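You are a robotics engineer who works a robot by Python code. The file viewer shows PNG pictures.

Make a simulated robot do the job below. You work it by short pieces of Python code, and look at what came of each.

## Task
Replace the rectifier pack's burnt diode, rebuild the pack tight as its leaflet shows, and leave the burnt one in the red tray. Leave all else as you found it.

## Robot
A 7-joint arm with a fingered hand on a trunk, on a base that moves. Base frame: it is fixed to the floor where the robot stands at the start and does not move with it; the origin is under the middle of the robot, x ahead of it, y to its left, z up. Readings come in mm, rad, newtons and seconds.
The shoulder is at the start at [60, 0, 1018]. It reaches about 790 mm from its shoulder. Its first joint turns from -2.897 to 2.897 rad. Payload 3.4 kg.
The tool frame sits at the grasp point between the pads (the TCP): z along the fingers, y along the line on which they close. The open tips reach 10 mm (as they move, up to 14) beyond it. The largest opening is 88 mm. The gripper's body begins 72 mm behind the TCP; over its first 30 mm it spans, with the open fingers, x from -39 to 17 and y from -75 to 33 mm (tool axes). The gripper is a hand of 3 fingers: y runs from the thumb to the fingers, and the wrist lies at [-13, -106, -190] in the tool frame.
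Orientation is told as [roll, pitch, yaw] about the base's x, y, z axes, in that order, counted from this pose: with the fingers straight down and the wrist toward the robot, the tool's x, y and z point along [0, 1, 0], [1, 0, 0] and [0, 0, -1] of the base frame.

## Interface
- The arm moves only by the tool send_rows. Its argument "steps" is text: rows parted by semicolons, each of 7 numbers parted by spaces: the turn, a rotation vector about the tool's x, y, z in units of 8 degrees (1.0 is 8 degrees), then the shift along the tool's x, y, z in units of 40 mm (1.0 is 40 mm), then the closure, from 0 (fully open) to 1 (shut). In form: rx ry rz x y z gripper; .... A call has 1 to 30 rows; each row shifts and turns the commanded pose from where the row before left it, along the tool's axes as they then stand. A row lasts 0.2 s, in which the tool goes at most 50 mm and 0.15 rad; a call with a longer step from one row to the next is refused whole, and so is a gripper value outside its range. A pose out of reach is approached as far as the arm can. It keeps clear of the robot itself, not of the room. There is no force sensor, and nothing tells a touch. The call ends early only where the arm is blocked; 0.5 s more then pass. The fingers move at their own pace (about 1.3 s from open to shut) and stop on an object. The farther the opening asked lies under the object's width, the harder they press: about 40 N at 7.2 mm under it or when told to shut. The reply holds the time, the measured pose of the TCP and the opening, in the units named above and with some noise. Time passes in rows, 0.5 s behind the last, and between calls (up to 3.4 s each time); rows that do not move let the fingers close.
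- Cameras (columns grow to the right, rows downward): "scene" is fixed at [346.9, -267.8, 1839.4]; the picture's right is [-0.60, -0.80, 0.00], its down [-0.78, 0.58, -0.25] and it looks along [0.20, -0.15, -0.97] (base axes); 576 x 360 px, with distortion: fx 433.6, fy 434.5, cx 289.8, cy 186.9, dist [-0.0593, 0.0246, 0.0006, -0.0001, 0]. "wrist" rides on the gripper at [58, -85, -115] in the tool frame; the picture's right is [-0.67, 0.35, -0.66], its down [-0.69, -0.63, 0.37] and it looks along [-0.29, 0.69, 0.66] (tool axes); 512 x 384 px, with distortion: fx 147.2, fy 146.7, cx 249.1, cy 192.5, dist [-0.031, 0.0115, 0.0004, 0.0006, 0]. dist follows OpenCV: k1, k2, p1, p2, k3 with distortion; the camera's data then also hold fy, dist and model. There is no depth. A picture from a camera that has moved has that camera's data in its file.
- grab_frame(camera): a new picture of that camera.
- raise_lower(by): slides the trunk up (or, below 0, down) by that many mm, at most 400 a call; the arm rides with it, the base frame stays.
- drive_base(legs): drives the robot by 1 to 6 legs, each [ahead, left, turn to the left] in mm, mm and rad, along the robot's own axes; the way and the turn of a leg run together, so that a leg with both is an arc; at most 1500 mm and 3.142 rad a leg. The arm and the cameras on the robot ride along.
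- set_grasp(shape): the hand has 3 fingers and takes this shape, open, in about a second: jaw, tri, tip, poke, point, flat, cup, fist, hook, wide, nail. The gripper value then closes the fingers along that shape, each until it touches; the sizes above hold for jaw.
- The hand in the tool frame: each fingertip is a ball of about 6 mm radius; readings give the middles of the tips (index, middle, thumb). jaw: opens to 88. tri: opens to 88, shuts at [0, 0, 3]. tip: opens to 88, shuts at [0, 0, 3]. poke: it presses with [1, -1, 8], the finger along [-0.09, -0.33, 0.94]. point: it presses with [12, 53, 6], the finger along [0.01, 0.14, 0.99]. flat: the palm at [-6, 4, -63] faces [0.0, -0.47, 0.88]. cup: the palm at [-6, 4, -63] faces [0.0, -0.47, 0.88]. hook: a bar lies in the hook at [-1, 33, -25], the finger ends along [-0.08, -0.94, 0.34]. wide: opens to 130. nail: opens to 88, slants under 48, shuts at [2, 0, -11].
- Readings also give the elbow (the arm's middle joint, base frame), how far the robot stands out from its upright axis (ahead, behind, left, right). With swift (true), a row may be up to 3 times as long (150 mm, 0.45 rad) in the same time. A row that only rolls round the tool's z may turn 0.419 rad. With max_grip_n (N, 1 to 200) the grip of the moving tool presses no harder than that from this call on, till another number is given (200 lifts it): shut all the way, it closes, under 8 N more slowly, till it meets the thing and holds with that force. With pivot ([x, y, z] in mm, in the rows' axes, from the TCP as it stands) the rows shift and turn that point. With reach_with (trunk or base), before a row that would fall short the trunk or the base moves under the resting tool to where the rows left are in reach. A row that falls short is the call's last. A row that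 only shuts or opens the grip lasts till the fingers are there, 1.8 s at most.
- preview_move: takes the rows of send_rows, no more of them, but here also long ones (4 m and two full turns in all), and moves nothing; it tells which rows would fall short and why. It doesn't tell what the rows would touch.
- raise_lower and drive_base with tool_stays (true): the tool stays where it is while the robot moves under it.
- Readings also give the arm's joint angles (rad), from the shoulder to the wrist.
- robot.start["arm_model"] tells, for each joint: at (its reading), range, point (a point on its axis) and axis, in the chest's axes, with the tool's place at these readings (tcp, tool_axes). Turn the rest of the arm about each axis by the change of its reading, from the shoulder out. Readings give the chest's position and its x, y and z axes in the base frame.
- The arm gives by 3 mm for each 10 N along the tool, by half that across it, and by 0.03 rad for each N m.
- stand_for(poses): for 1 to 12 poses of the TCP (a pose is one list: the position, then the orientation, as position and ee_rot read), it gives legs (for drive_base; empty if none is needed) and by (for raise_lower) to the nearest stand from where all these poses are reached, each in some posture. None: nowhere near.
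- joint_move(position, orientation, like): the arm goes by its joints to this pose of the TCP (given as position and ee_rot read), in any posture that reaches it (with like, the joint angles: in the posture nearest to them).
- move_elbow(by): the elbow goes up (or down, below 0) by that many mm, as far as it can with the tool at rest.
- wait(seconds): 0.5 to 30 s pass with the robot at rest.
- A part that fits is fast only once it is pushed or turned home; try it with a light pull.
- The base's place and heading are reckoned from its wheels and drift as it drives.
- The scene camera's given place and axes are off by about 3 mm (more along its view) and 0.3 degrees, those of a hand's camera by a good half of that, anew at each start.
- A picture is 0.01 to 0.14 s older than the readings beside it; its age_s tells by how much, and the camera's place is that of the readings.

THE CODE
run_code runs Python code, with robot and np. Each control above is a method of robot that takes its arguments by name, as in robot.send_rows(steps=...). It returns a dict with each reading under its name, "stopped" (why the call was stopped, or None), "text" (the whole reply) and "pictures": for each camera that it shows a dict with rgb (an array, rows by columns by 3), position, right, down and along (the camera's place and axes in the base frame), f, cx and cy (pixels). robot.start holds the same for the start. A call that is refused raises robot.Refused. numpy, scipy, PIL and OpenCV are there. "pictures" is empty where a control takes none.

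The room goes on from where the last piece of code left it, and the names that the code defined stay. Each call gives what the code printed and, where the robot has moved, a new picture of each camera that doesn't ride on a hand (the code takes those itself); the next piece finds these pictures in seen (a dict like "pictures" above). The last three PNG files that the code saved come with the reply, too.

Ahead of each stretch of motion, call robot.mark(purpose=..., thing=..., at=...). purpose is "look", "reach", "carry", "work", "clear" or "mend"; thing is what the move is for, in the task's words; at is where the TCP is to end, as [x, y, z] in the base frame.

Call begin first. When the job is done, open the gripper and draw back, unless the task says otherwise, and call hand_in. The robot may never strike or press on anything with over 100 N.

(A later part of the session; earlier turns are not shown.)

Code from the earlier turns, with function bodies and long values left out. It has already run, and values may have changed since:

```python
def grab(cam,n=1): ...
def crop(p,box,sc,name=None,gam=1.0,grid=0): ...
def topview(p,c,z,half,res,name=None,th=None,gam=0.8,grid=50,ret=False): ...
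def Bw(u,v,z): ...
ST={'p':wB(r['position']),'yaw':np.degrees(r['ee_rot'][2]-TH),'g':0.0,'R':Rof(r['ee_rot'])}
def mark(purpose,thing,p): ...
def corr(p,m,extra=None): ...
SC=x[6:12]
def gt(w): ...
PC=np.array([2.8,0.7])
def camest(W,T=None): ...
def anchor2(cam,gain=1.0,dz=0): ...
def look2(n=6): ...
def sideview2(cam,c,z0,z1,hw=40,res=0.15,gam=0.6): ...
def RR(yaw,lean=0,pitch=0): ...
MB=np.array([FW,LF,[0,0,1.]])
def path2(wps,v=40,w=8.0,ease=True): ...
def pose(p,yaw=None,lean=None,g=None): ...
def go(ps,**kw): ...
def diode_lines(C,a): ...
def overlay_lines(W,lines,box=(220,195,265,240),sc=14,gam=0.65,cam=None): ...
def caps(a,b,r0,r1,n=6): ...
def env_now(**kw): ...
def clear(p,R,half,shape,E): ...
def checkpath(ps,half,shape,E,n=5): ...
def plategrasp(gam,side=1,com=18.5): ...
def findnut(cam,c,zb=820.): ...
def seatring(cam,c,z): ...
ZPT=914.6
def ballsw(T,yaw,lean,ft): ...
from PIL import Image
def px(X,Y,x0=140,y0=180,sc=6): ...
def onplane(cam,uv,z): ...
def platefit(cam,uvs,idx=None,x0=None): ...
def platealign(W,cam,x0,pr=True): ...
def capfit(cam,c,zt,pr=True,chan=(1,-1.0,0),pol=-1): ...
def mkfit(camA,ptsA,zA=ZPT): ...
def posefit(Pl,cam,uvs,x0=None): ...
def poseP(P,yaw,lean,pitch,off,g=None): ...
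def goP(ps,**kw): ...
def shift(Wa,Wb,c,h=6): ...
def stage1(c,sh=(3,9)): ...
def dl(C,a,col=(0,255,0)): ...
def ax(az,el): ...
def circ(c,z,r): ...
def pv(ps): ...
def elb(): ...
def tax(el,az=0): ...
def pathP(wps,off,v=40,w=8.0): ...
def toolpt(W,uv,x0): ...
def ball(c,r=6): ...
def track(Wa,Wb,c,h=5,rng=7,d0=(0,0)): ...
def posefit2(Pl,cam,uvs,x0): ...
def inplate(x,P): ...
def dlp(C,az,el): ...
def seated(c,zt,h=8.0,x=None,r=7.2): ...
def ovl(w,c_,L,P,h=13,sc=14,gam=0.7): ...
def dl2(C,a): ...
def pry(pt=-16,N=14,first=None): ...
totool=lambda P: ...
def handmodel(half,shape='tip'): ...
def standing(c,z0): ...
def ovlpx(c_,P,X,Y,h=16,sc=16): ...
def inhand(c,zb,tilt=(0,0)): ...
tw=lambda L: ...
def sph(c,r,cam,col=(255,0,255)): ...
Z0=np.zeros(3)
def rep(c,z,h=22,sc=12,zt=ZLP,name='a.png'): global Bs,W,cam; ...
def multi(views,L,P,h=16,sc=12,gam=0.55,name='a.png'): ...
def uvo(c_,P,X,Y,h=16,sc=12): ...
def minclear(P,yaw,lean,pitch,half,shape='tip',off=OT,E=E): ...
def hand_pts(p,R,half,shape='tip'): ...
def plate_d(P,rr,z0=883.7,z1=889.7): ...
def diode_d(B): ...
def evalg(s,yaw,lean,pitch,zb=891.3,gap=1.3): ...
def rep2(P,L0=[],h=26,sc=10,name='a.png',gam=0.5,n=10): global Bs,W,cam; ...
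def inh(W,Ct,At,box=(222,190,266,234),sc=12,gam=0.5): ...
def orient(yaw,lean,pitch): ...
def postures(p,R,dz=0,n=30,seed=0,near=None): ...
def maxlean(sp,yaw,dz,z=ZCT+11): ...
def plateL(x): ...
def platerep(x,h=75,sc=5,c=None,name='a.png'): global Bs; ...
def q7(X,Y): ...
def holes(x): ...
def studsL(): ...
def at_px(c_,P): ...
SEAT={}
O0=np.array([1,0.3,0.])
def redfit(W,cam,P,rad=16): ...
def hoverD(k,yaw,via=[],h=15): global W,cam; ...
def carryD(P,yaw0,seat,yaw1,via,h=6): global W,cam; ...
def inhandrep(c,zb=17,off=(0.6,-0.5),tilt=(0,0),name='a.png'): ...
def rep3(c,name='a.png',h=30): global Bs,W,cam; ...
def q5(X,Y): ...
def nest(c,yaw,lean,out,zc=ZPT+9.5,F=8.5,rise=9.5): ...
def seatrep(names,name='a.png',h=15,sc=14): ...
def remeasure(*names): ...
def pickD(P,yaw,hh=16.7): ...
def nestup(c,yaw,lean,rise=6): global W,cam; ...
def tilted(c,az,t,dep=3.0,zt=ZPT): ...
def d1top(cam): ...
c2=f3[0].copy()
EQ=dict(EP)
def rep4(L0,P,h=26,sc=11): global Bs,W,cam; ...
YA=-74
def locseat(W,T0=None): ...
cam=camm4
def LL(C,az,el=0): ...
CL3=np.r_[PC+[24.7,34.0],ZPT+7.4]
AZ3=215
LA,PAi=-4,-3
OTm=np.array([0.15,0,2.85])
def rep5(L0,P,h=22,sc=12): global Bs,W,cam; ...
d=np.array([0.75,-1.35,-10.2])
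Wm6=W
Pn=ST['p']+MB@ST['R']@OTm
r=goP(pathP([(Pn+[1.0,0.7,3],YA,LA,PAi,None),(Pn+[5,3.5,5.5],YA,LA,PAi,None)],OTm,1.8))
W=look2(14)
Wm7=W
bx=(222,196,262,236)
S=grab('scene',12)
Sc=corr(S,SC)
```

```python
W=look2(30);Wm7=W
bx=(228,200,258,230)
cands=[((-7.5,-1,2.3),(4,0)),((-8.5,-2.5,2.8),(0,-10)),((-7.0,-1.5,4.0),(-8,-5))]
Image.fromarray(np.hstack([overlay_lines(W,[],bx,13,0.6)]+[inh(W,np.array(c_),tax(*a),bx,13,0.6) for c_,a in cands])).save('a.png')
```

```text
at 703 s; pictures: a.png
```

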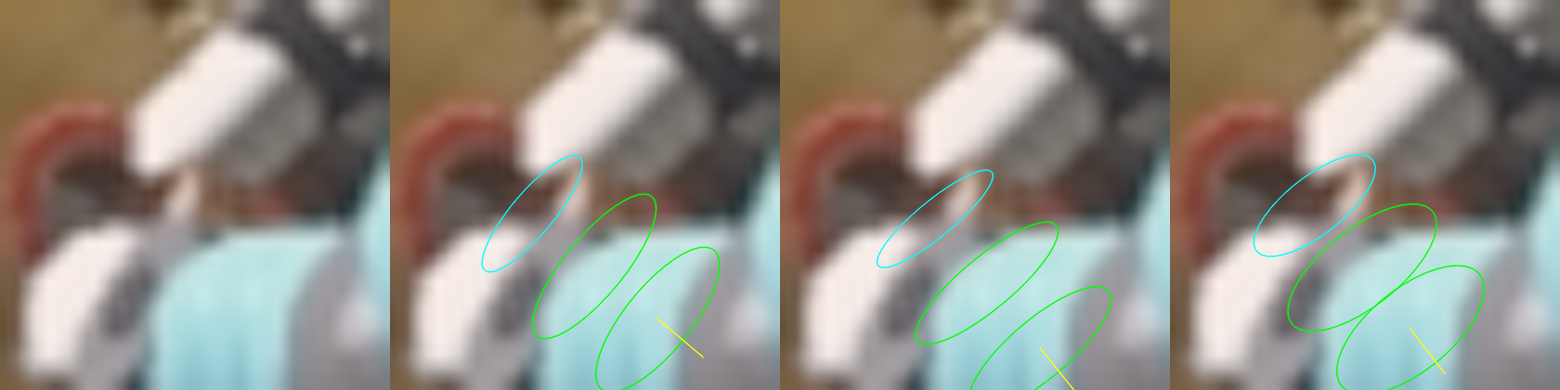

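```python
Ct=np.array([-8.3,-1.5,2.6])
Pn=ST['p']+MB@ST['R']@Ct;print(Pn-np.r_[PC,ZPT])
BS=np.array([116,148.])
mark('mend','toppled red diode',np.r_[BS,831])
ps=pathP([(Pn+[3,9,4],YA,LA,PAi,None,4),(Pn+[22,48,6],YA,-3,-2,None,12),(np.r_[BS+[-14,-14],885],YA,0,0,None),(np.r_[BS,820+7.6+7],YA,0,0,None,10)],Ct,16)
checkpath(ps,9.5,'tip',dict(EQ,nut=((140.6,203.4),9,820,832),base=(PC,110,820,830)),n=6);t=pv(ps);assert t.startswith('every'),t
r=goP(ps);print(r['fingertips'],r['width'])
W=look2(14);Wm8=W;print(W['est']-W['cmd'])
bx=(222,196,262,236)
Image.fromarray(np.hstack([crop(w,bx,13,gam=0.8) for w in(Wm7,Wm8)])).save('a.png')
```

```text
[26.31 37.75 12.05]
  clearance [(('index', 'studB'), 6.3, 0), (('thumb', 'd1'), 7.8, 0), (('index', 'table'), 8.4, 18), (('thumb', 'table'), 8.6, 18), (('middle', 'studB'), 10.5, 0), (('thumb', 'p1'), 12.4, 0)]
t 707.4 TCP [123.54 146.74 836.4 ] cmd [124.39 148.85 837.2 ] yaw -74.1 cmd -74.0 tilt [0.002, 0.003] w 8.6 q [2.133, -1.299, 1.963, 1.061, 0.48, 1.281, 1.51] trunk [-490.0, 100.0] 
[[1.8, 8.6, 3.4], [-7.7, -2.9, -44.3], [1.2, -10.4, 2.5]] 8.6
[-0.23 -2.01  0.28]
at 707 s; pictures: scene, a.png
```

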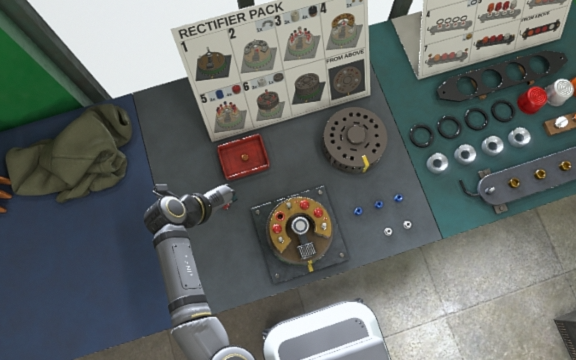

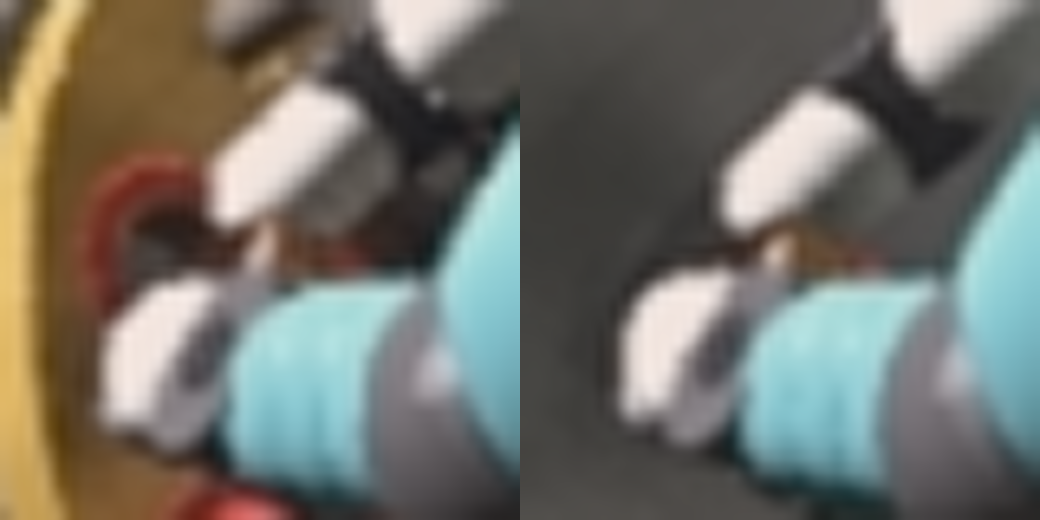

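```python
ST['p']=W['est'].copy()
EB=dict(EQ,nut=((140.6,203.4),9,820,832),base=(PC,105,820,830));EB.pop('table')
OB=np.array([0.0,0.3,2.7]);PB=np.r_[BS,828]
for y0 in(-74,-55,-35):
    ps=pathP([(PB,y0,0,0,None),(PB,y0,-36,0,None)],OB,6,)
    print(y0,pv(ps)[:90],minclear(PB,y0,-36,0,15,off=OB,E=EB)[1][:2])
for y0 in(-74,-55):
  for y1,l1 in((-74,50),(-40,50),(0,50),(30,50),(50,50),(70,50)):
    ps=pathP([(PB,y0,-20,0,None),(PB+[0,0,15],(y0+y1)/2,5,0,None),(PB+[0,0,3],y1,l1,0,None)],OB,12)
    print(y0,y1,l1,len(ps),pv(ps)[:90],minclear(PB+[0,0,3],y1,l1,0,15,off=OB,E=EB)[1][:2])
```

```text
-74 every row is in reach [(('thumb', 'nut'), 34.8), (('middle', 'base'), 38.3)]
-55 every row is in reach [(('thumb', 'nut'), 39.2), (('middle', 'base'), 40.7)]
-35 every row is in reach [(('wrist', 'studL'), 15.0), (('wrist', 'd1'), 16.7)]
-74 -74 50 13 would fall short: row 9, 10, 11, 12, 13 (row 9: joint 2 at its end (1 is at the shoulder); [(('thumb', 'nut'), 14.4), (('thenar', 'nut'), 15.4)]
-74 -40 50 14 would fall short: row 12, 13, 14 (row 12: joint 2, 3 at its end (1 is at the shoulder); sh [(('thenar', 'nut'), 19.0), (('thumb', 'nut'), 20.7)]
-74 0 50 17 every row is in reach [(('index', 'nut'), 15.9), (('palm', 'nut'), 28.4)]
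-74 30 50 20 every row is in reach [(('index', 'nut'), 15.0), (('middle', 'nut'), 25.0)]
-74 50 50 22 every row is in reach [(('index', 'nut'), 21.7), (('middle', 'nut'), 25.2)]
-74 70 50 24 would fall short: row 19 (row 19: joint 3 at its end (1 is at the shoulder); short by 1.0  [(('wrist', 'studL'), 11.4), (('camera', 'base'), 12.6)]
-55 -74 50 14 would fall short: row 10, 11, 12, 13, 14 (row 10: joint 2 at its end (1 is at the shoulder [(('thumb', 'nut'), 14.4), (('thenar', 'nut'), 15.4)]
-55 -40 50 14 would fall short: row 13, 14 (row 13: joint 2, 3 at its end (1 is at the shoulder); short  [(('thenar', 'nut'), 19.0), (('thumb', 'nut'), 20.7)]
-55 0 50 16 every row is in reach [(('index', 'nut'), 15.9), (('palm', 'nut'), 28.4)]
-55 30 50 19 every row is in reach [(('index', 'nut'), 15.0), (('middle', 'nut'), 25.0)]
-55 50 50 21 every row is in reach [(('index', 'nut'), 21.7), (('middle', 'nut'), 25.2)]
-55 70 50 23 every row is in reach [(('wrist', 'studL'), 11.4), (('camera', 'base'), 12.6)]
at 707 s; pictures: scene
```

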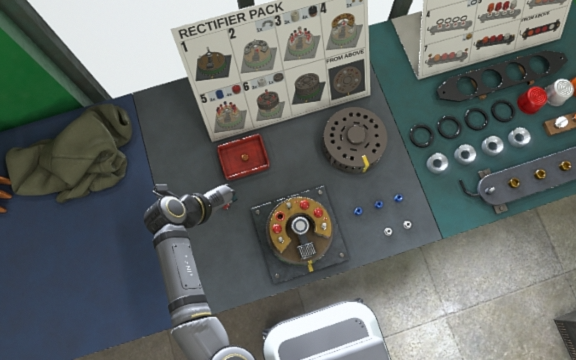

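```python
YB=-58
Pn=ST['p']+MB@ST['R']@Ct;print(Pn)
PL=np.r_[BS,828.0]
ps=pathP([(PL+[0,0,2],YB,0,0,None),(PL,YB,0,0,None,2)],Ct,4)
r=goP(ps+[poseP(PL,YB,0,0,Ct,0.76)]);print(r['fingertips'])
ps=pathP([(PL+[0,0,1.0],YB,-36,0,0.76)],OB,3)
t=pv(ps);assert t.startswith('every'),t
r=goP(ps);print(r['fingertips'],r['width'])
W=look2(14);cam=camest(W);print(W['est']-W['cmd']);Wn0=W
box=(222,196,262,236)
Image.fromarray(np.hstack([overlay_lines(W,[],box,13,0.6),inh(W,OB+[-0.8,0,1.2],tax(38,0),box,13,0.6)])).save('a.png')
```

```text
[115.77 145.99 834.88]
t 709.5 TCP [123.78 150.64 829.5 ] cmd [123.83 151.13 830.6 ] yaw -58.2 cmd -58.0 tilt [0.0, 0.0] w 20.3 q [2.028, -1.23, 1.986, 1.278, 0.473, 1.012, 1.262] trunk [-490.0, 100.0] 
[[0.5, 15.6, 3.1], [-8.3, -4.7, -40.6], [0.4, -15.6, 1.5]]
t 711.2 TCP [115.23 148.74 831.3 ] cmd [114.5  147.41 831.18] yaw -57.7 cmd -58.0 tilt [0.627, -0.001] w 22.3 q [1.775, -1.018, 2.054, 1.934, 0.752, 0.124, 1.299] trunk [-490.0, 100.0] 
[[0.5, 15.6, 3.1], [-8.4, -3.7, -39.8], [-0.3, -16.8, 2.3]] 22.3
[0.35 1.67 1.01]
at 711 s; pictures: scene, a.png
```

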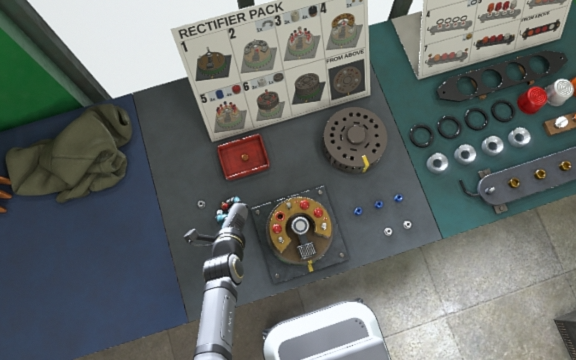

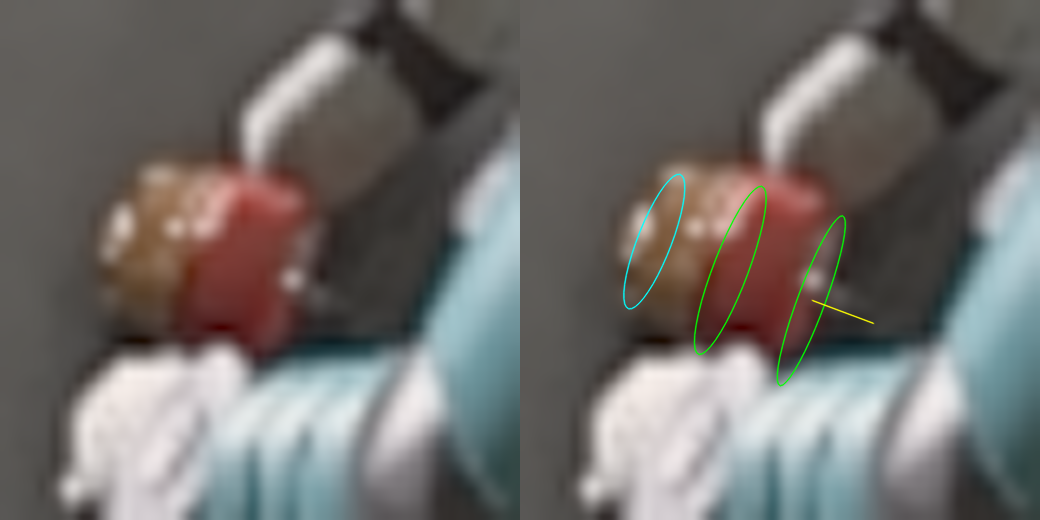

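```python
Rb=MB@ST['R']
Pn=ST['p']+Rb@OB+Rb@np.array([-0.2,1.6,3.0])+[0,0,0.8]
r=goP([poseP(Pn,YB,-36,0,OB,0.76),poseP(Pn,YB,-36,0,OB,0.76),poseP(Pn,YB,-36,0,OB,gt(7))],max_grip_n=6);print(r['fingertips'],r['width'])
W=look2(10);print(W['est']-W['cmd']);ST['p']=W['est'].copy();Wn1=W
Ct=np.array([0.4,-0.3,3.2]);Pn=ST['p']+MB@ST['R']@Ct
Image.fromarray(np.hstack([overlay_lines(W,[],box,13,0.6),inh(W,Ct,tax(38,0),box,13,0.6)])).save('b.png')
BS2=np.array([108,138.])
mark('carry','toppled red diode',np.r_[BS2,831])
ps=pathP([(Pn+[0,0,7],YB,-30,0,None,5),(np.r_[BS,845],-36,4,0,None),(np.r_[BS2,820+18],20,51,0,None)],Ct,12)
checkpath(ps,11.5,'tip',dict(EB,table=((100,0),900,700,820)));t=pv(ps);print(len(ps),t);assert t.startswith('every')
r=goP(ps);print(r['fingertips'],r['width'],'short' in r['text'])
W=look2(12);cam=camest(W);print(W['est']-W['cmd']);Wn2=W
Cw=W['est']+MB@ST['R']@Ct;print(Cw)
Image.fromarray(np.hstack([overlay_lines(W,[],box,13,0.6),inh(W,Ct,tax(38,0),box,13,0.6)])).save('a.png')
Image.fromarray(sideview2(cam,Cw[:2],810,860,hw=30,res=0.08,gam=0.6)).save('c.png')
```

```text
t 712.7 TCP [117.02 147.24 830.2 ] cmd [116.7  146.91 829.44] yaw -57.7 cmd -58.0 tilt [0.627, 0.001] w 13.0 q [1.787, -1.021, 2.061, 1.925, 0.752, 0.124, 1.297] trunk [-490.0, 100.0] 
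[[-0.1, 9.6, 3.2], [-7.6, -2.7, -41.3], [-0.1, -13.0, 2.0]] 13.0
[-0.3   0.95  0.96]
  clearance [(('index', 'table'), 4.8, 0), (('thumb', 'table'), 5.0, 0), (('middle', 'table'), 20.1, 0), (('camera', 'table'), 26.2, 16), (('index', 'nut'), 29.1, 16)]
17 every row is in reach
t 716.6 TCP [107.74 140.43 840.1 ] cmd [107.52 140.2  840.32] yaw 20.0 cmd 20.0 tilt [-0.887, 0.003] w 11.6 q [1.7, -1.192, 2.007, 1.751, -0.038, 0.283, 0.311] trunk [-490.0, 100.0] 
[[-0.6, 10.6, 3.2], [-7.0, -2.9, -45.9], [-0.1, -13.0, 2.0]] 11.6 False
[ 0.16  0.62 -0.25]
[108.16 138.62 837.75]
at 717 s; pictures: scene, b.png, a.png, c.png
```

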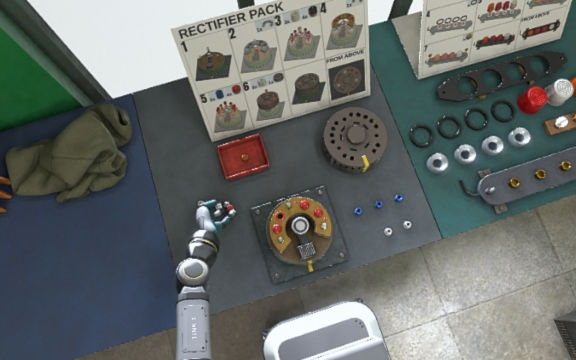

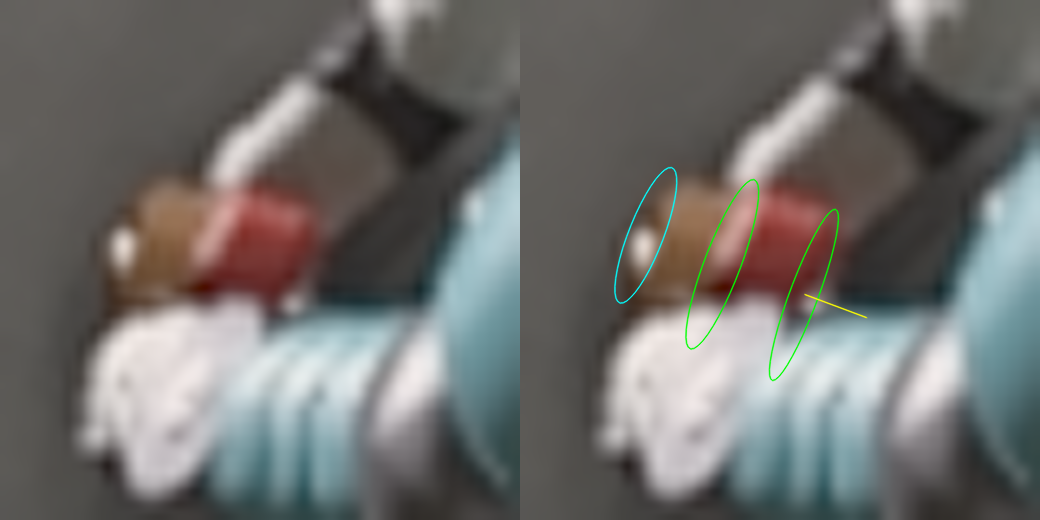

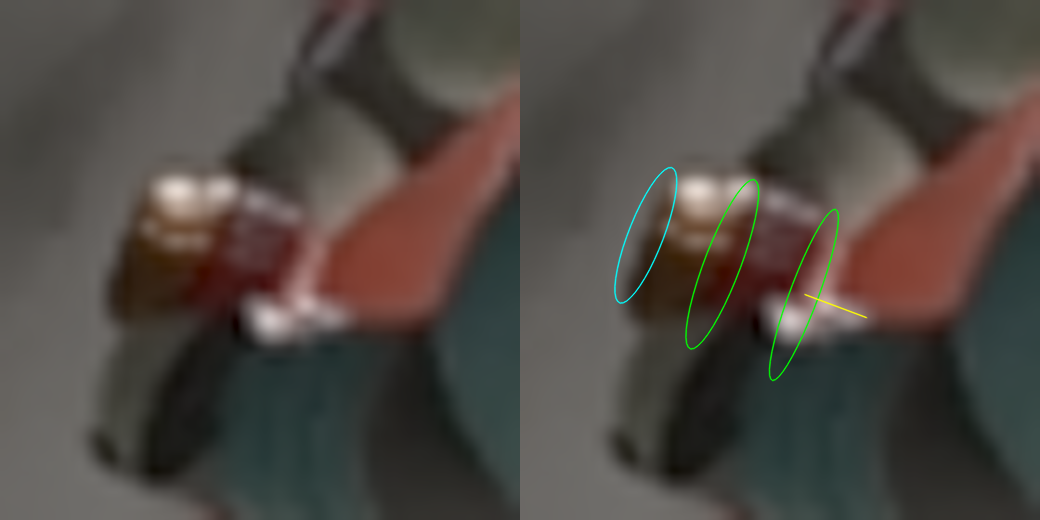

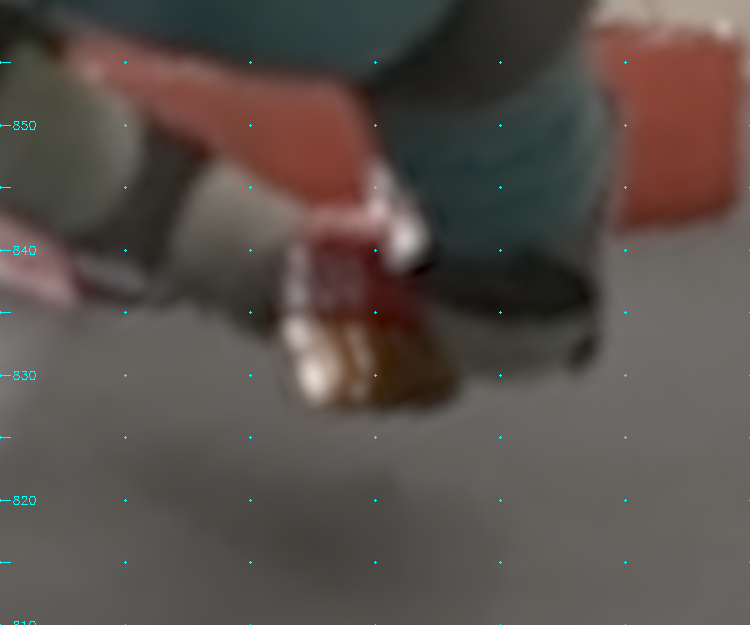

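```python
Pn=ST['p']+MB@ST['R']@Ct+[0,0,-7.6]
r=goP(pathP([(Pn,20,51,0,None)],Ct,2)+[poseP(Pn,20,51,0,Ct),poseP(Pn,20,51,0,Ct,0.68)])
W=look2(8);cam=camest(W);Wn3=W;camn3=cam
Image.fromarray(sideview2(cam,Cw[:2],810,850,hw=30,res=0.08,gam=0.6)).save('c.png')
mark('reach','toppled red diode',np.r_[BS2,837])
Pn=ST['p']+MB@ST['R']@O0
ps=pathP([(Pn+[-1,2,14],20,46,0,0.66,6),(np.r_[BS2,820+17+24],14,0,0,0.5)],O0,10)
t=pv(ps);assert t.startswith('every'),t
r=goP(ps)
r=robot.set_grasp(shape='tri');ST['g']=0;LAST=r
W=look2(12);cam=camest(W);cam['true']=W['est'];print(W['est']-W['cmd'])
Pd,fr=redfit(W,cam,np.r_[BS2,820.],13);print(Pd,fr)
Image.fromarray(np.hstack([ovl(W,cam,[],Pd+[0,0,12],h=20,sc=12),ovl(W,cam,standing(Pd[:2],Pd[2]),Pd+[0,0,12],h=20,sc=12)])).save('a.png')
```

```text
t 719.2 TCP [107.27 140.26 832.  ] cmd [107.52 140.2  832.72] yaw 19.9 cmd 20.0 tilt [-0.885, 0.003] w 27.8 q [1.707, -1.215, 2.016, 1.742, -0.03, 0.279, 0.323] trunk [-490.0, 100.0] 
t 721.6 TCP [108.93 136.07 860.3 ] cmd [107.95 136.96 861.  ] yaw 13.9 cmd 14.0 tilt [-0.003, 0.002] w 43.5 q [2.424, -0.553, 2.571, 1.822, 0.951, 0.293, -0.77] trunk [-490.0, 100.0] 
[ 0.34 -0.27 -0.21]
[107.07 138.52 820.  ] 1.2317419
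at 723 s; pictures: scene, c.png, a.png
```

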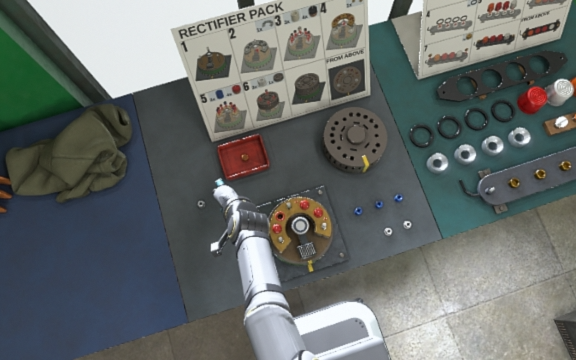

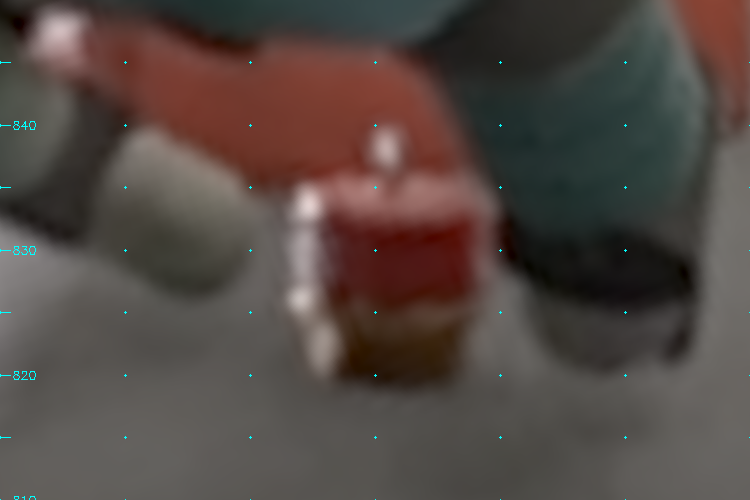

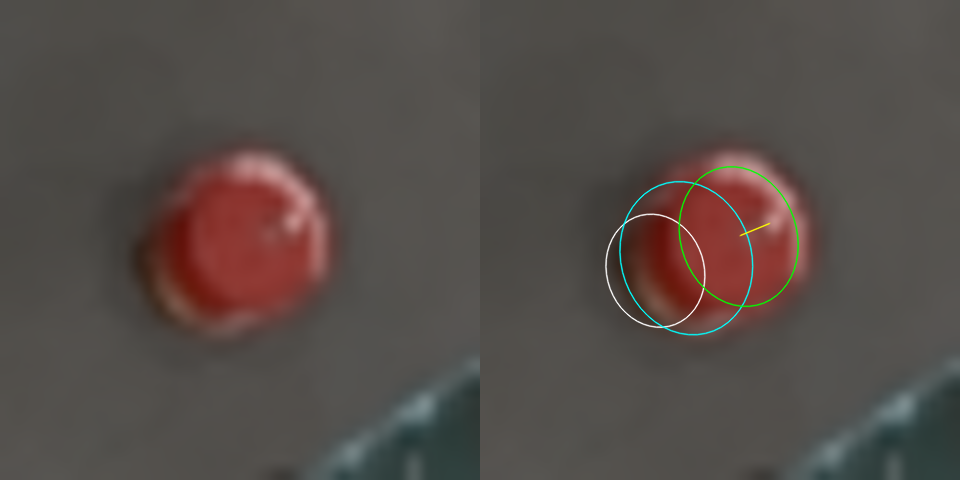

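```python
Pd=Pd+[0.4,-0.2,0]
ST['p']=W['est'].copy()
ps=pathP([(Pd+[0,0,32],14,0,0,0.68),(Pd+[0,0,17.2],14,0,0,0.76,4)],O0,4)
t=pv(ps);print(t);assert t.startswith('every')
r=goP(ps);r=goP([poseP(Pd+[0,0,17.2],14,0,0,O0,0.76)]);print(r['fingertips'])
r=goP([poseP(Pd+[0,0,17.2],14,0,0,O0,gt(5))],max_grip_n=7);print(r['fingertips'],r['width'])
w=look2(8);print('pick est',w['est']-w['cmd']);zb=w['est'][2]-820;print(zb)
SEAT['D2']=c2.copy()
carryD(Pd,14,'D2',16,[(np.array([92,116,915]),14,0,0,None),(np.r_[c2+[14,22],950],16,0,0,None,14)],h=8)
remeasure('D2')
inhandrep(SEAT['D2'],zb=zb,off=(0.6,0.3));Wo1=W;camo1=cam
```

```text
every row is in reach
t 724.5 TCP [108.26 136.16 837.4 ] cmd [107.42 137.28 837.2 ] yaw 13.9 cmd 14.0 tilt [-0.003, 0.002] w 19.8 q [2.34, -0.642, 2.471, 1.829, 1.255, 0.316, -1.005] trunk [-490.0, 100.0] 
t 724.7 TCP [108.14 136.22 837.6 ] cmd [107.42 137.28 837.2 ] yaw 13.9 cmd 14.0 tilt [-0.003, 0.002] w 19.8 q [2.339, -0.642, 2.471, 1.831, 1.255, 0.316, -1.005] trunk [-490.0, 100.0] 
[[7.2, 15.4, 4.0], [-7.9, 16.5, 3.8], [0.3, -16.8, 3.1]]
t 725.5 TCP [108.14 136.22 837.6 ] cmd [107.42 137.28 837.2 ] yaw 13.9 cmd 14.0 tilt [-0.003, 0.002] w 10.7 q [2.339, -0.642, 2.471, 1.831, 1.253, 0.316, -1.005] trunk [-490.0, 100.0] 
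[[7.4, 10.3, 3.4], [-8.2, 9.6, 4.1], [-0.1, -11.0, 1.7]] 10.7
pick est [0.1  0.26 0.22]
17.420422957713754
  clearance [(('middle', 'studB'), 10.3, 12), (('thumb', 'd1'), 12.3, 12), (('thumb', 'bearing'), 12.8, 12), (('index', 'd1'), 21.9, 12), (('thumb', 'studB'), 21.9, 12)]
t 729.0 TCP [ 40.63  34.74 938.7 ] cmd [ 39.95  34.77 939.6 ] yaw 16.1 cmd 16.0 tilt [0.0, 0.0] w 9.9 q [1.925, -0.204, 1.827, 2.107, 0.88, 0.497, -0.99] trunk [-490.0, 100.0] 
[[7.4, 10.3, 3.4], [-8.2, 9.6, 4.1], [-0.1, -11.0, 1.7]] 9.9
  loc [ 40.02  35.5  939.14] vs cmd [ 0.08  0.73 -0.46] vs est [-0.42  0.71  0.  ] [(np.float64(9.66), 48), (np.float64(14.55), 47)]
D2 [37.12 33.39] moved [-0.04 -1.72] (np.float64(11.126616027939415), np.float64(0.07285714727859105), 22)
foot - seat [0.23 2.07 7.12]
at 729 s; pictures: scene, a.png
```

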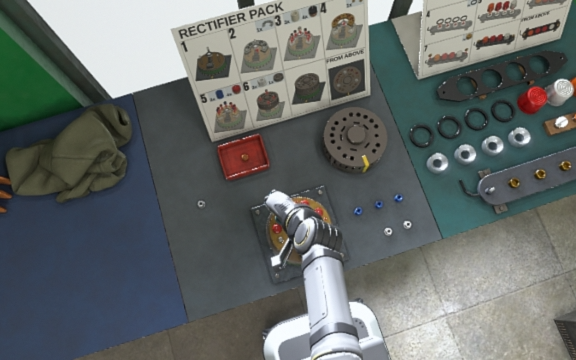

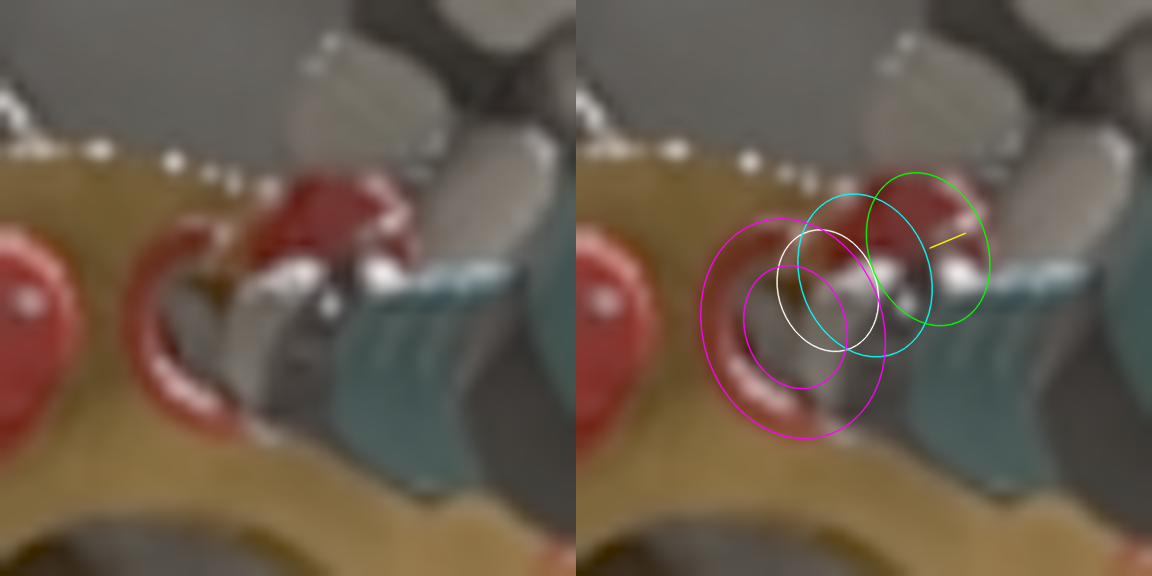

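```python
anchor2(cam)
OD=np.array([0.6,0.3,zb]);c=SEAT['D2']+[-0.2,0]
mark('work','red diode',np.r_[c,925])
r=goP(pathP([(np.r_[c,ZPT+1.5],16,0,0,None,3),(np.r_[c,ZPT-4.2],16,0.3,0.3,None,1.6)],OD,3));print(r['fingertips'],r['width'])
Pn=np.r_[c,ZPT-4.2]
ps=[poseP(Pn+[0,0,-1],16,0.8,0.8,OD,1.0),poseP(Pn+[0,0,-2],16,1.4,1.4,OD,1.0)]+[poseP(Pn+[0,0,-2-1.5*i],16,2.2,2.2,OD,1.0) for i in range(1,7)]
r=goP(ps,max_grip_n=34);print(r['fingertips'],r['width'])
rep3(c);Wo2=W
bx=(226,200,262,236)
Image.fromarray(np.hstack([overlay_lines(w,L,bx,11,0.55) for w in(Wo1,Wo2) for L in([],inhand((0.6,0.3),zb))])).save('c.png')
```

```text
t 731.0 TCP [ 41.    33.07 930.1 ] cmd [ 39.66  33.54 927.82] yaw 16.1 cmd 16.0 tilt [-0.003, 0.006] w 10.1 q [1.984, -0.229, 1.878, 2.115, 0.937, 0.494, -1.045] trunk [-490.0, 100.0] 
[[8.1, 9.9, 3.9], [-8.2, 9.6, 4.1], [-0.7, -11.1, 2.1]] 10.1
t 732.8 TCP [ 40.    31.98 924.6 ] cmd [ 40.05  34.26 916.83] yaw 15.9 cmd 16.0 tilt [-0.035, 0.033] w 5.8 q [1.993, -0.286, 1.89, 2.096, 0.934, 0.506, -1.023] trunk [-490.0, 100.0] 
[[9.8, 8.7, 2.8], [-6.4, 9.5, 2.8], [-0.3, -6.8, 0.6]] 5.8
  loc [ 40.03  33.27 924.86] vs cmd [-0.03 -0.98  8.03] vs est [0.18 1.24 0.  ] [(np.float64(9.65), 48), (np.float64(14.55), 47)]
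[[ 5.89 10.85  6.75]
 [11.12 -4.49  7.35]
 [-6.16 -3.    9.93]]
at 733 s; pictures: scene, a.png, b.png, c.png
```

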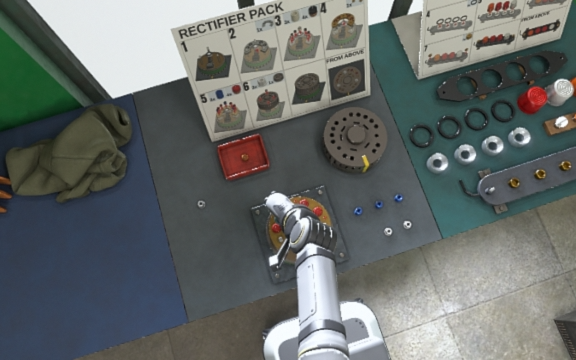

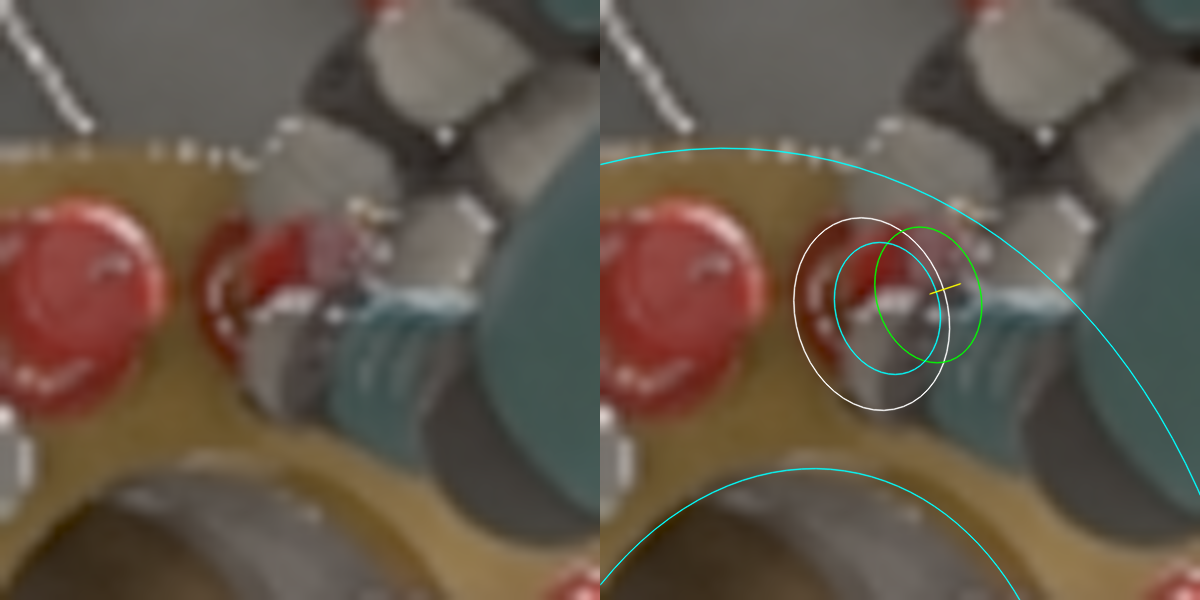

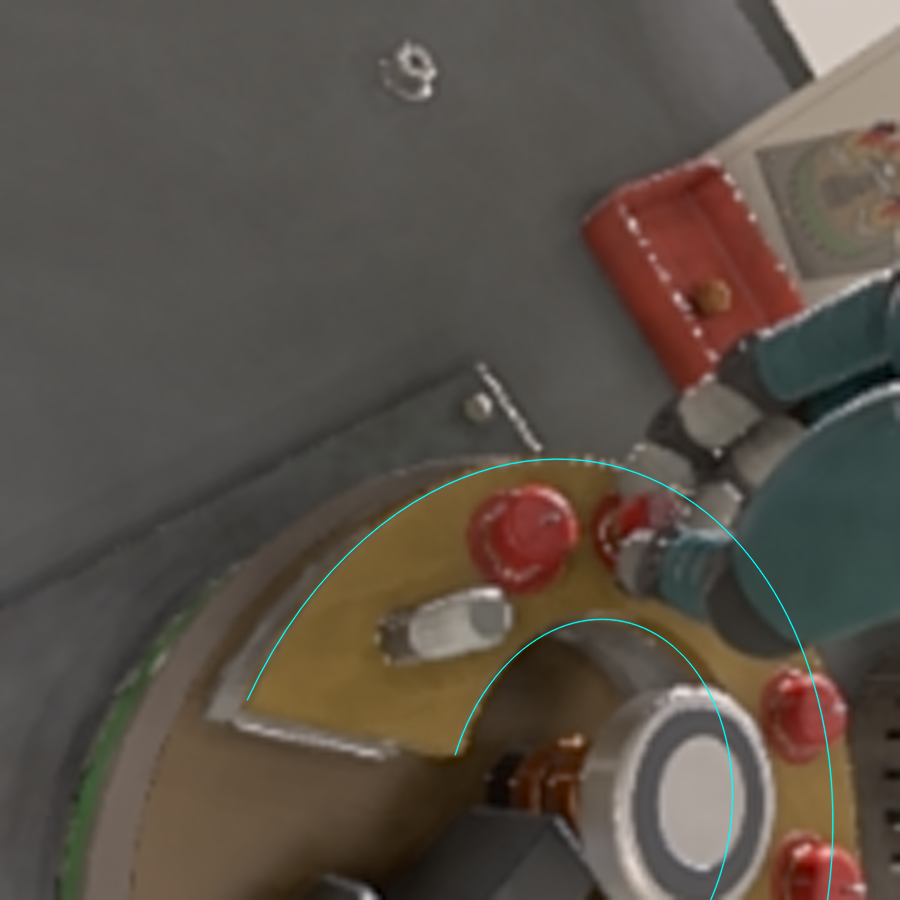

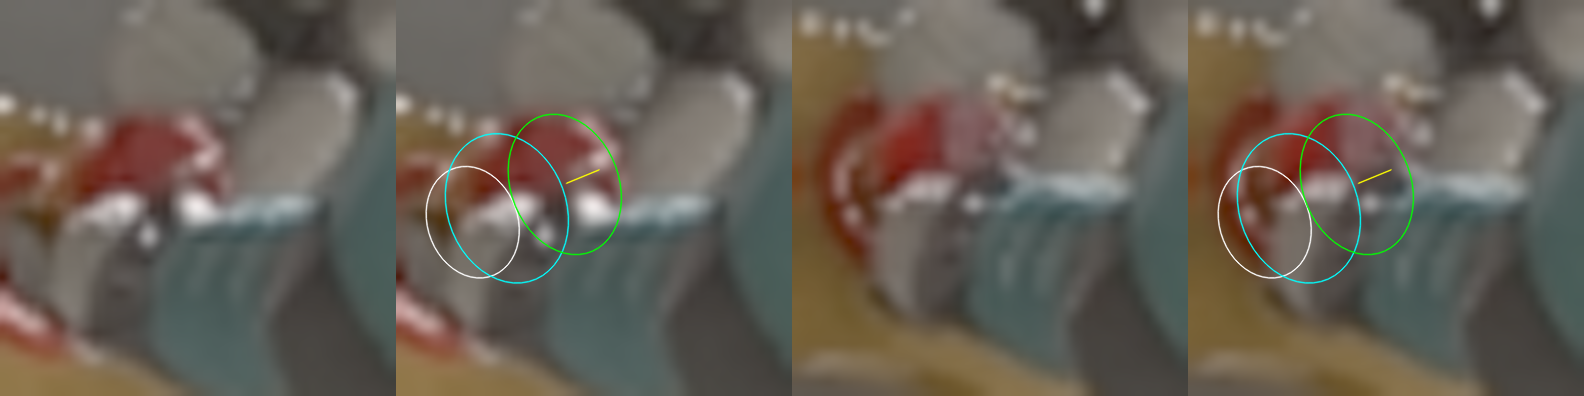

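```python
Pn=ST['p'].copy();yd=(MB@ST['R'])[:,1]*[1,1,0]
ps=pathP([(Pn+[0,0,4.5]-0.8*yd,16,2,2,None,2),(Pn+[0,0,4.5]-3.0*yd+[0,0.3,0],16,2,1,None,0.8),(Pn+[0,0,1]-3.2*yd+[0,0.3,0],16,2,1,None,1)],Z0,2)
r=goP(ps);print(r['fingertips'],r['width'])
rep3(c);Wo3=W
Image.fromarray(np.hstack([overlay_lines(w,L,bx,11,0.55) for w in(Wo2,Wo3) for L in([],inhand((0.6,0.3),zb))])).save('c.png')
```

```text
t 735.2 TCP [ 39.71  32.2  924.7 ] cmd [ 36.98  33.68 917.83] yaw 16.0 cmd 16.0 tilt [-0.035, 0.01] w 5.5 q [1.976, -0.248, 1.885, 2.124, 0.941, 0.466, -1.051] trunk [-490.0, 100.0] 
[[9.2, 10.2, 2.6], [-6.4, 9.5, 2.8], [-0.3, -6.8, 0.6]] 5.5
  loc [ 38.96  33.21 924.88] vs cmd [ 1.98 -0.47  7.05] vs est [-0.55  0.83  0.  ] [(np.float64(9.67), 48), (np.float64(14.54), 48)]
[[ 6.49 10.66  7.18]
 [10.12 -4.53  7.54]
 [-7.22 -3.06  9.81]]
at 735 s; pictures: scene, a.png, b.png, c.png
```

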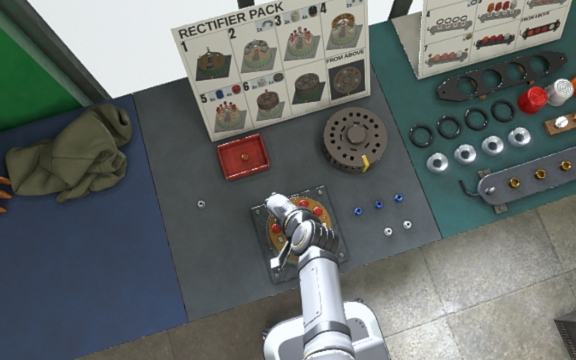

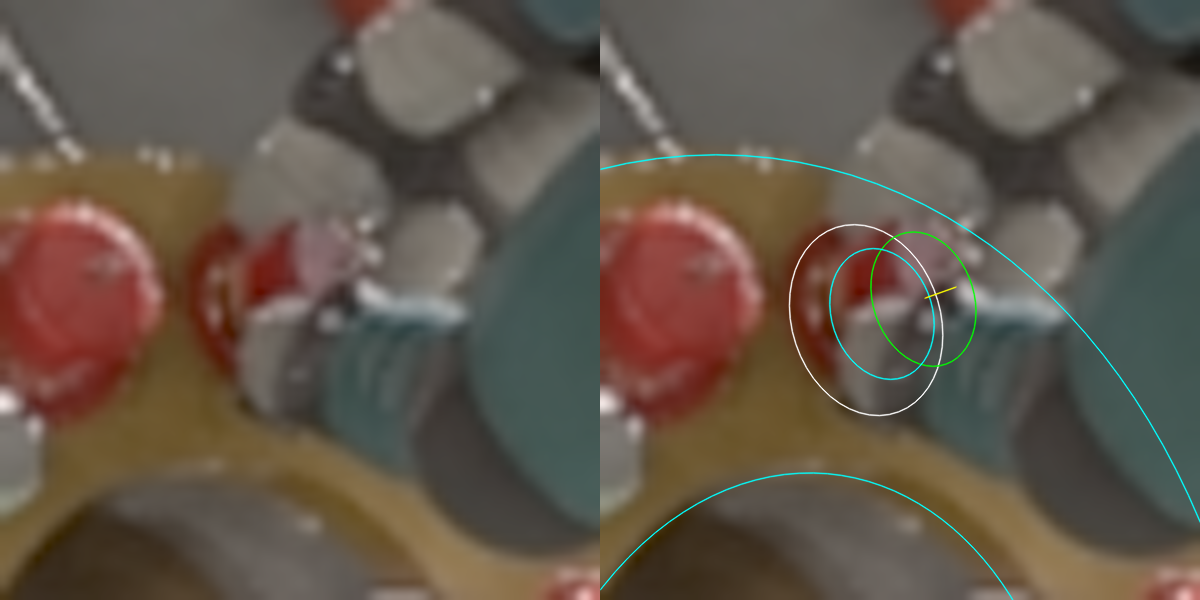

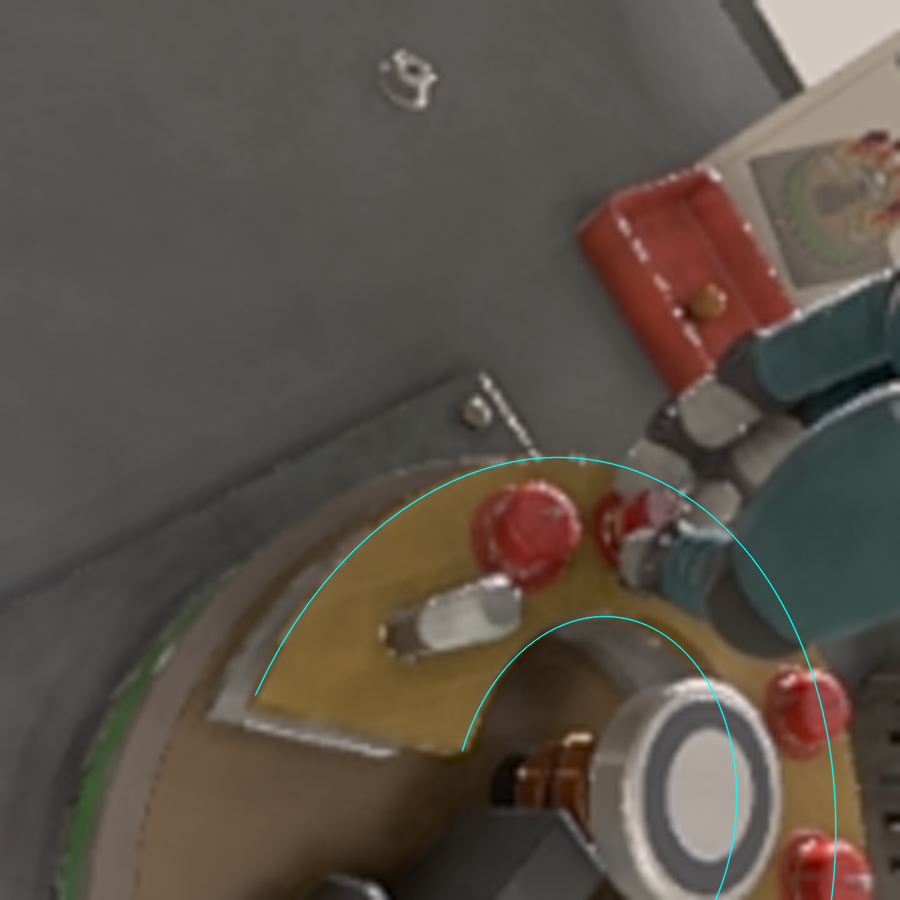

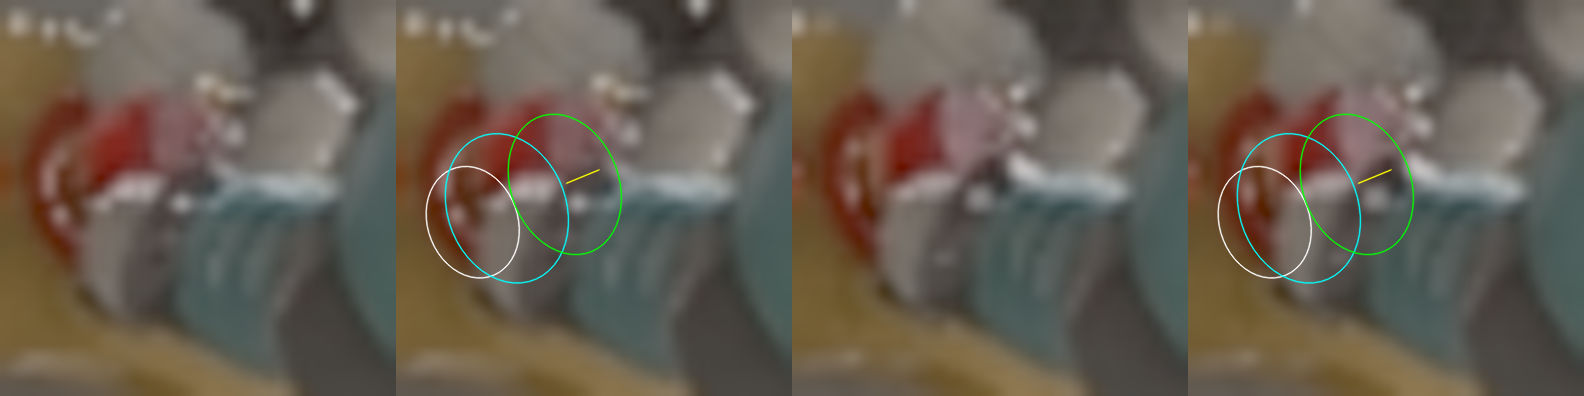

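```python
OG=np.array([0.8,2.4,0.])
ps=pathP([(np.r_[c+[0.2,0.0],925.0],16,1,0,None)],OG,2)
print(ps[-1][0],ST['p'])
r=goP(ps,max_grip_n=7);print(r['fingertips'],r['width'])
rep3(c);Wo4=W
Image.fromarray(np.hstack([overlay_lines(w,L,bx,11,0.55) for w in(Wo3,Wo4) for L in([],inhand((0.6,0.3),zb))])).save('c.png')
```

```text
[ 37.83  32.66 925.01] [ 36.98  33.68 917.83]
t 736.7 TCP [ 37.77  30.79 927.2 ] cmd [ 37.83  32.66 925.01] yaw 15.9 cmd 16.0 tilt [-0.022, 0.0] w 8.2 q [1.965, -0.218, 1.873, 2.138, 0.937, 0.457, -1.056] trunk [-490.0, 100.0] 
[[6.5, 8.0, 3.0], [-8.4, 8.6, 2.8], [-1.4, -6.1, 0.9]] 8.2
  loc [ 37.06  33.78 926.67] vs cmd [-0.77  1.12  1.66] vs est [-0.73  1.78  0.  ] [(np.float64(9.75), 48), (np.float64(14.68), 48)]
[[ 3.26  8.09  8.96]
 [ 7.94 -6.06  9.42]
 [-8.13 -3.35 11.2 ]]
at 737 s; pictures: scene, a.png, b.png, c.png
```

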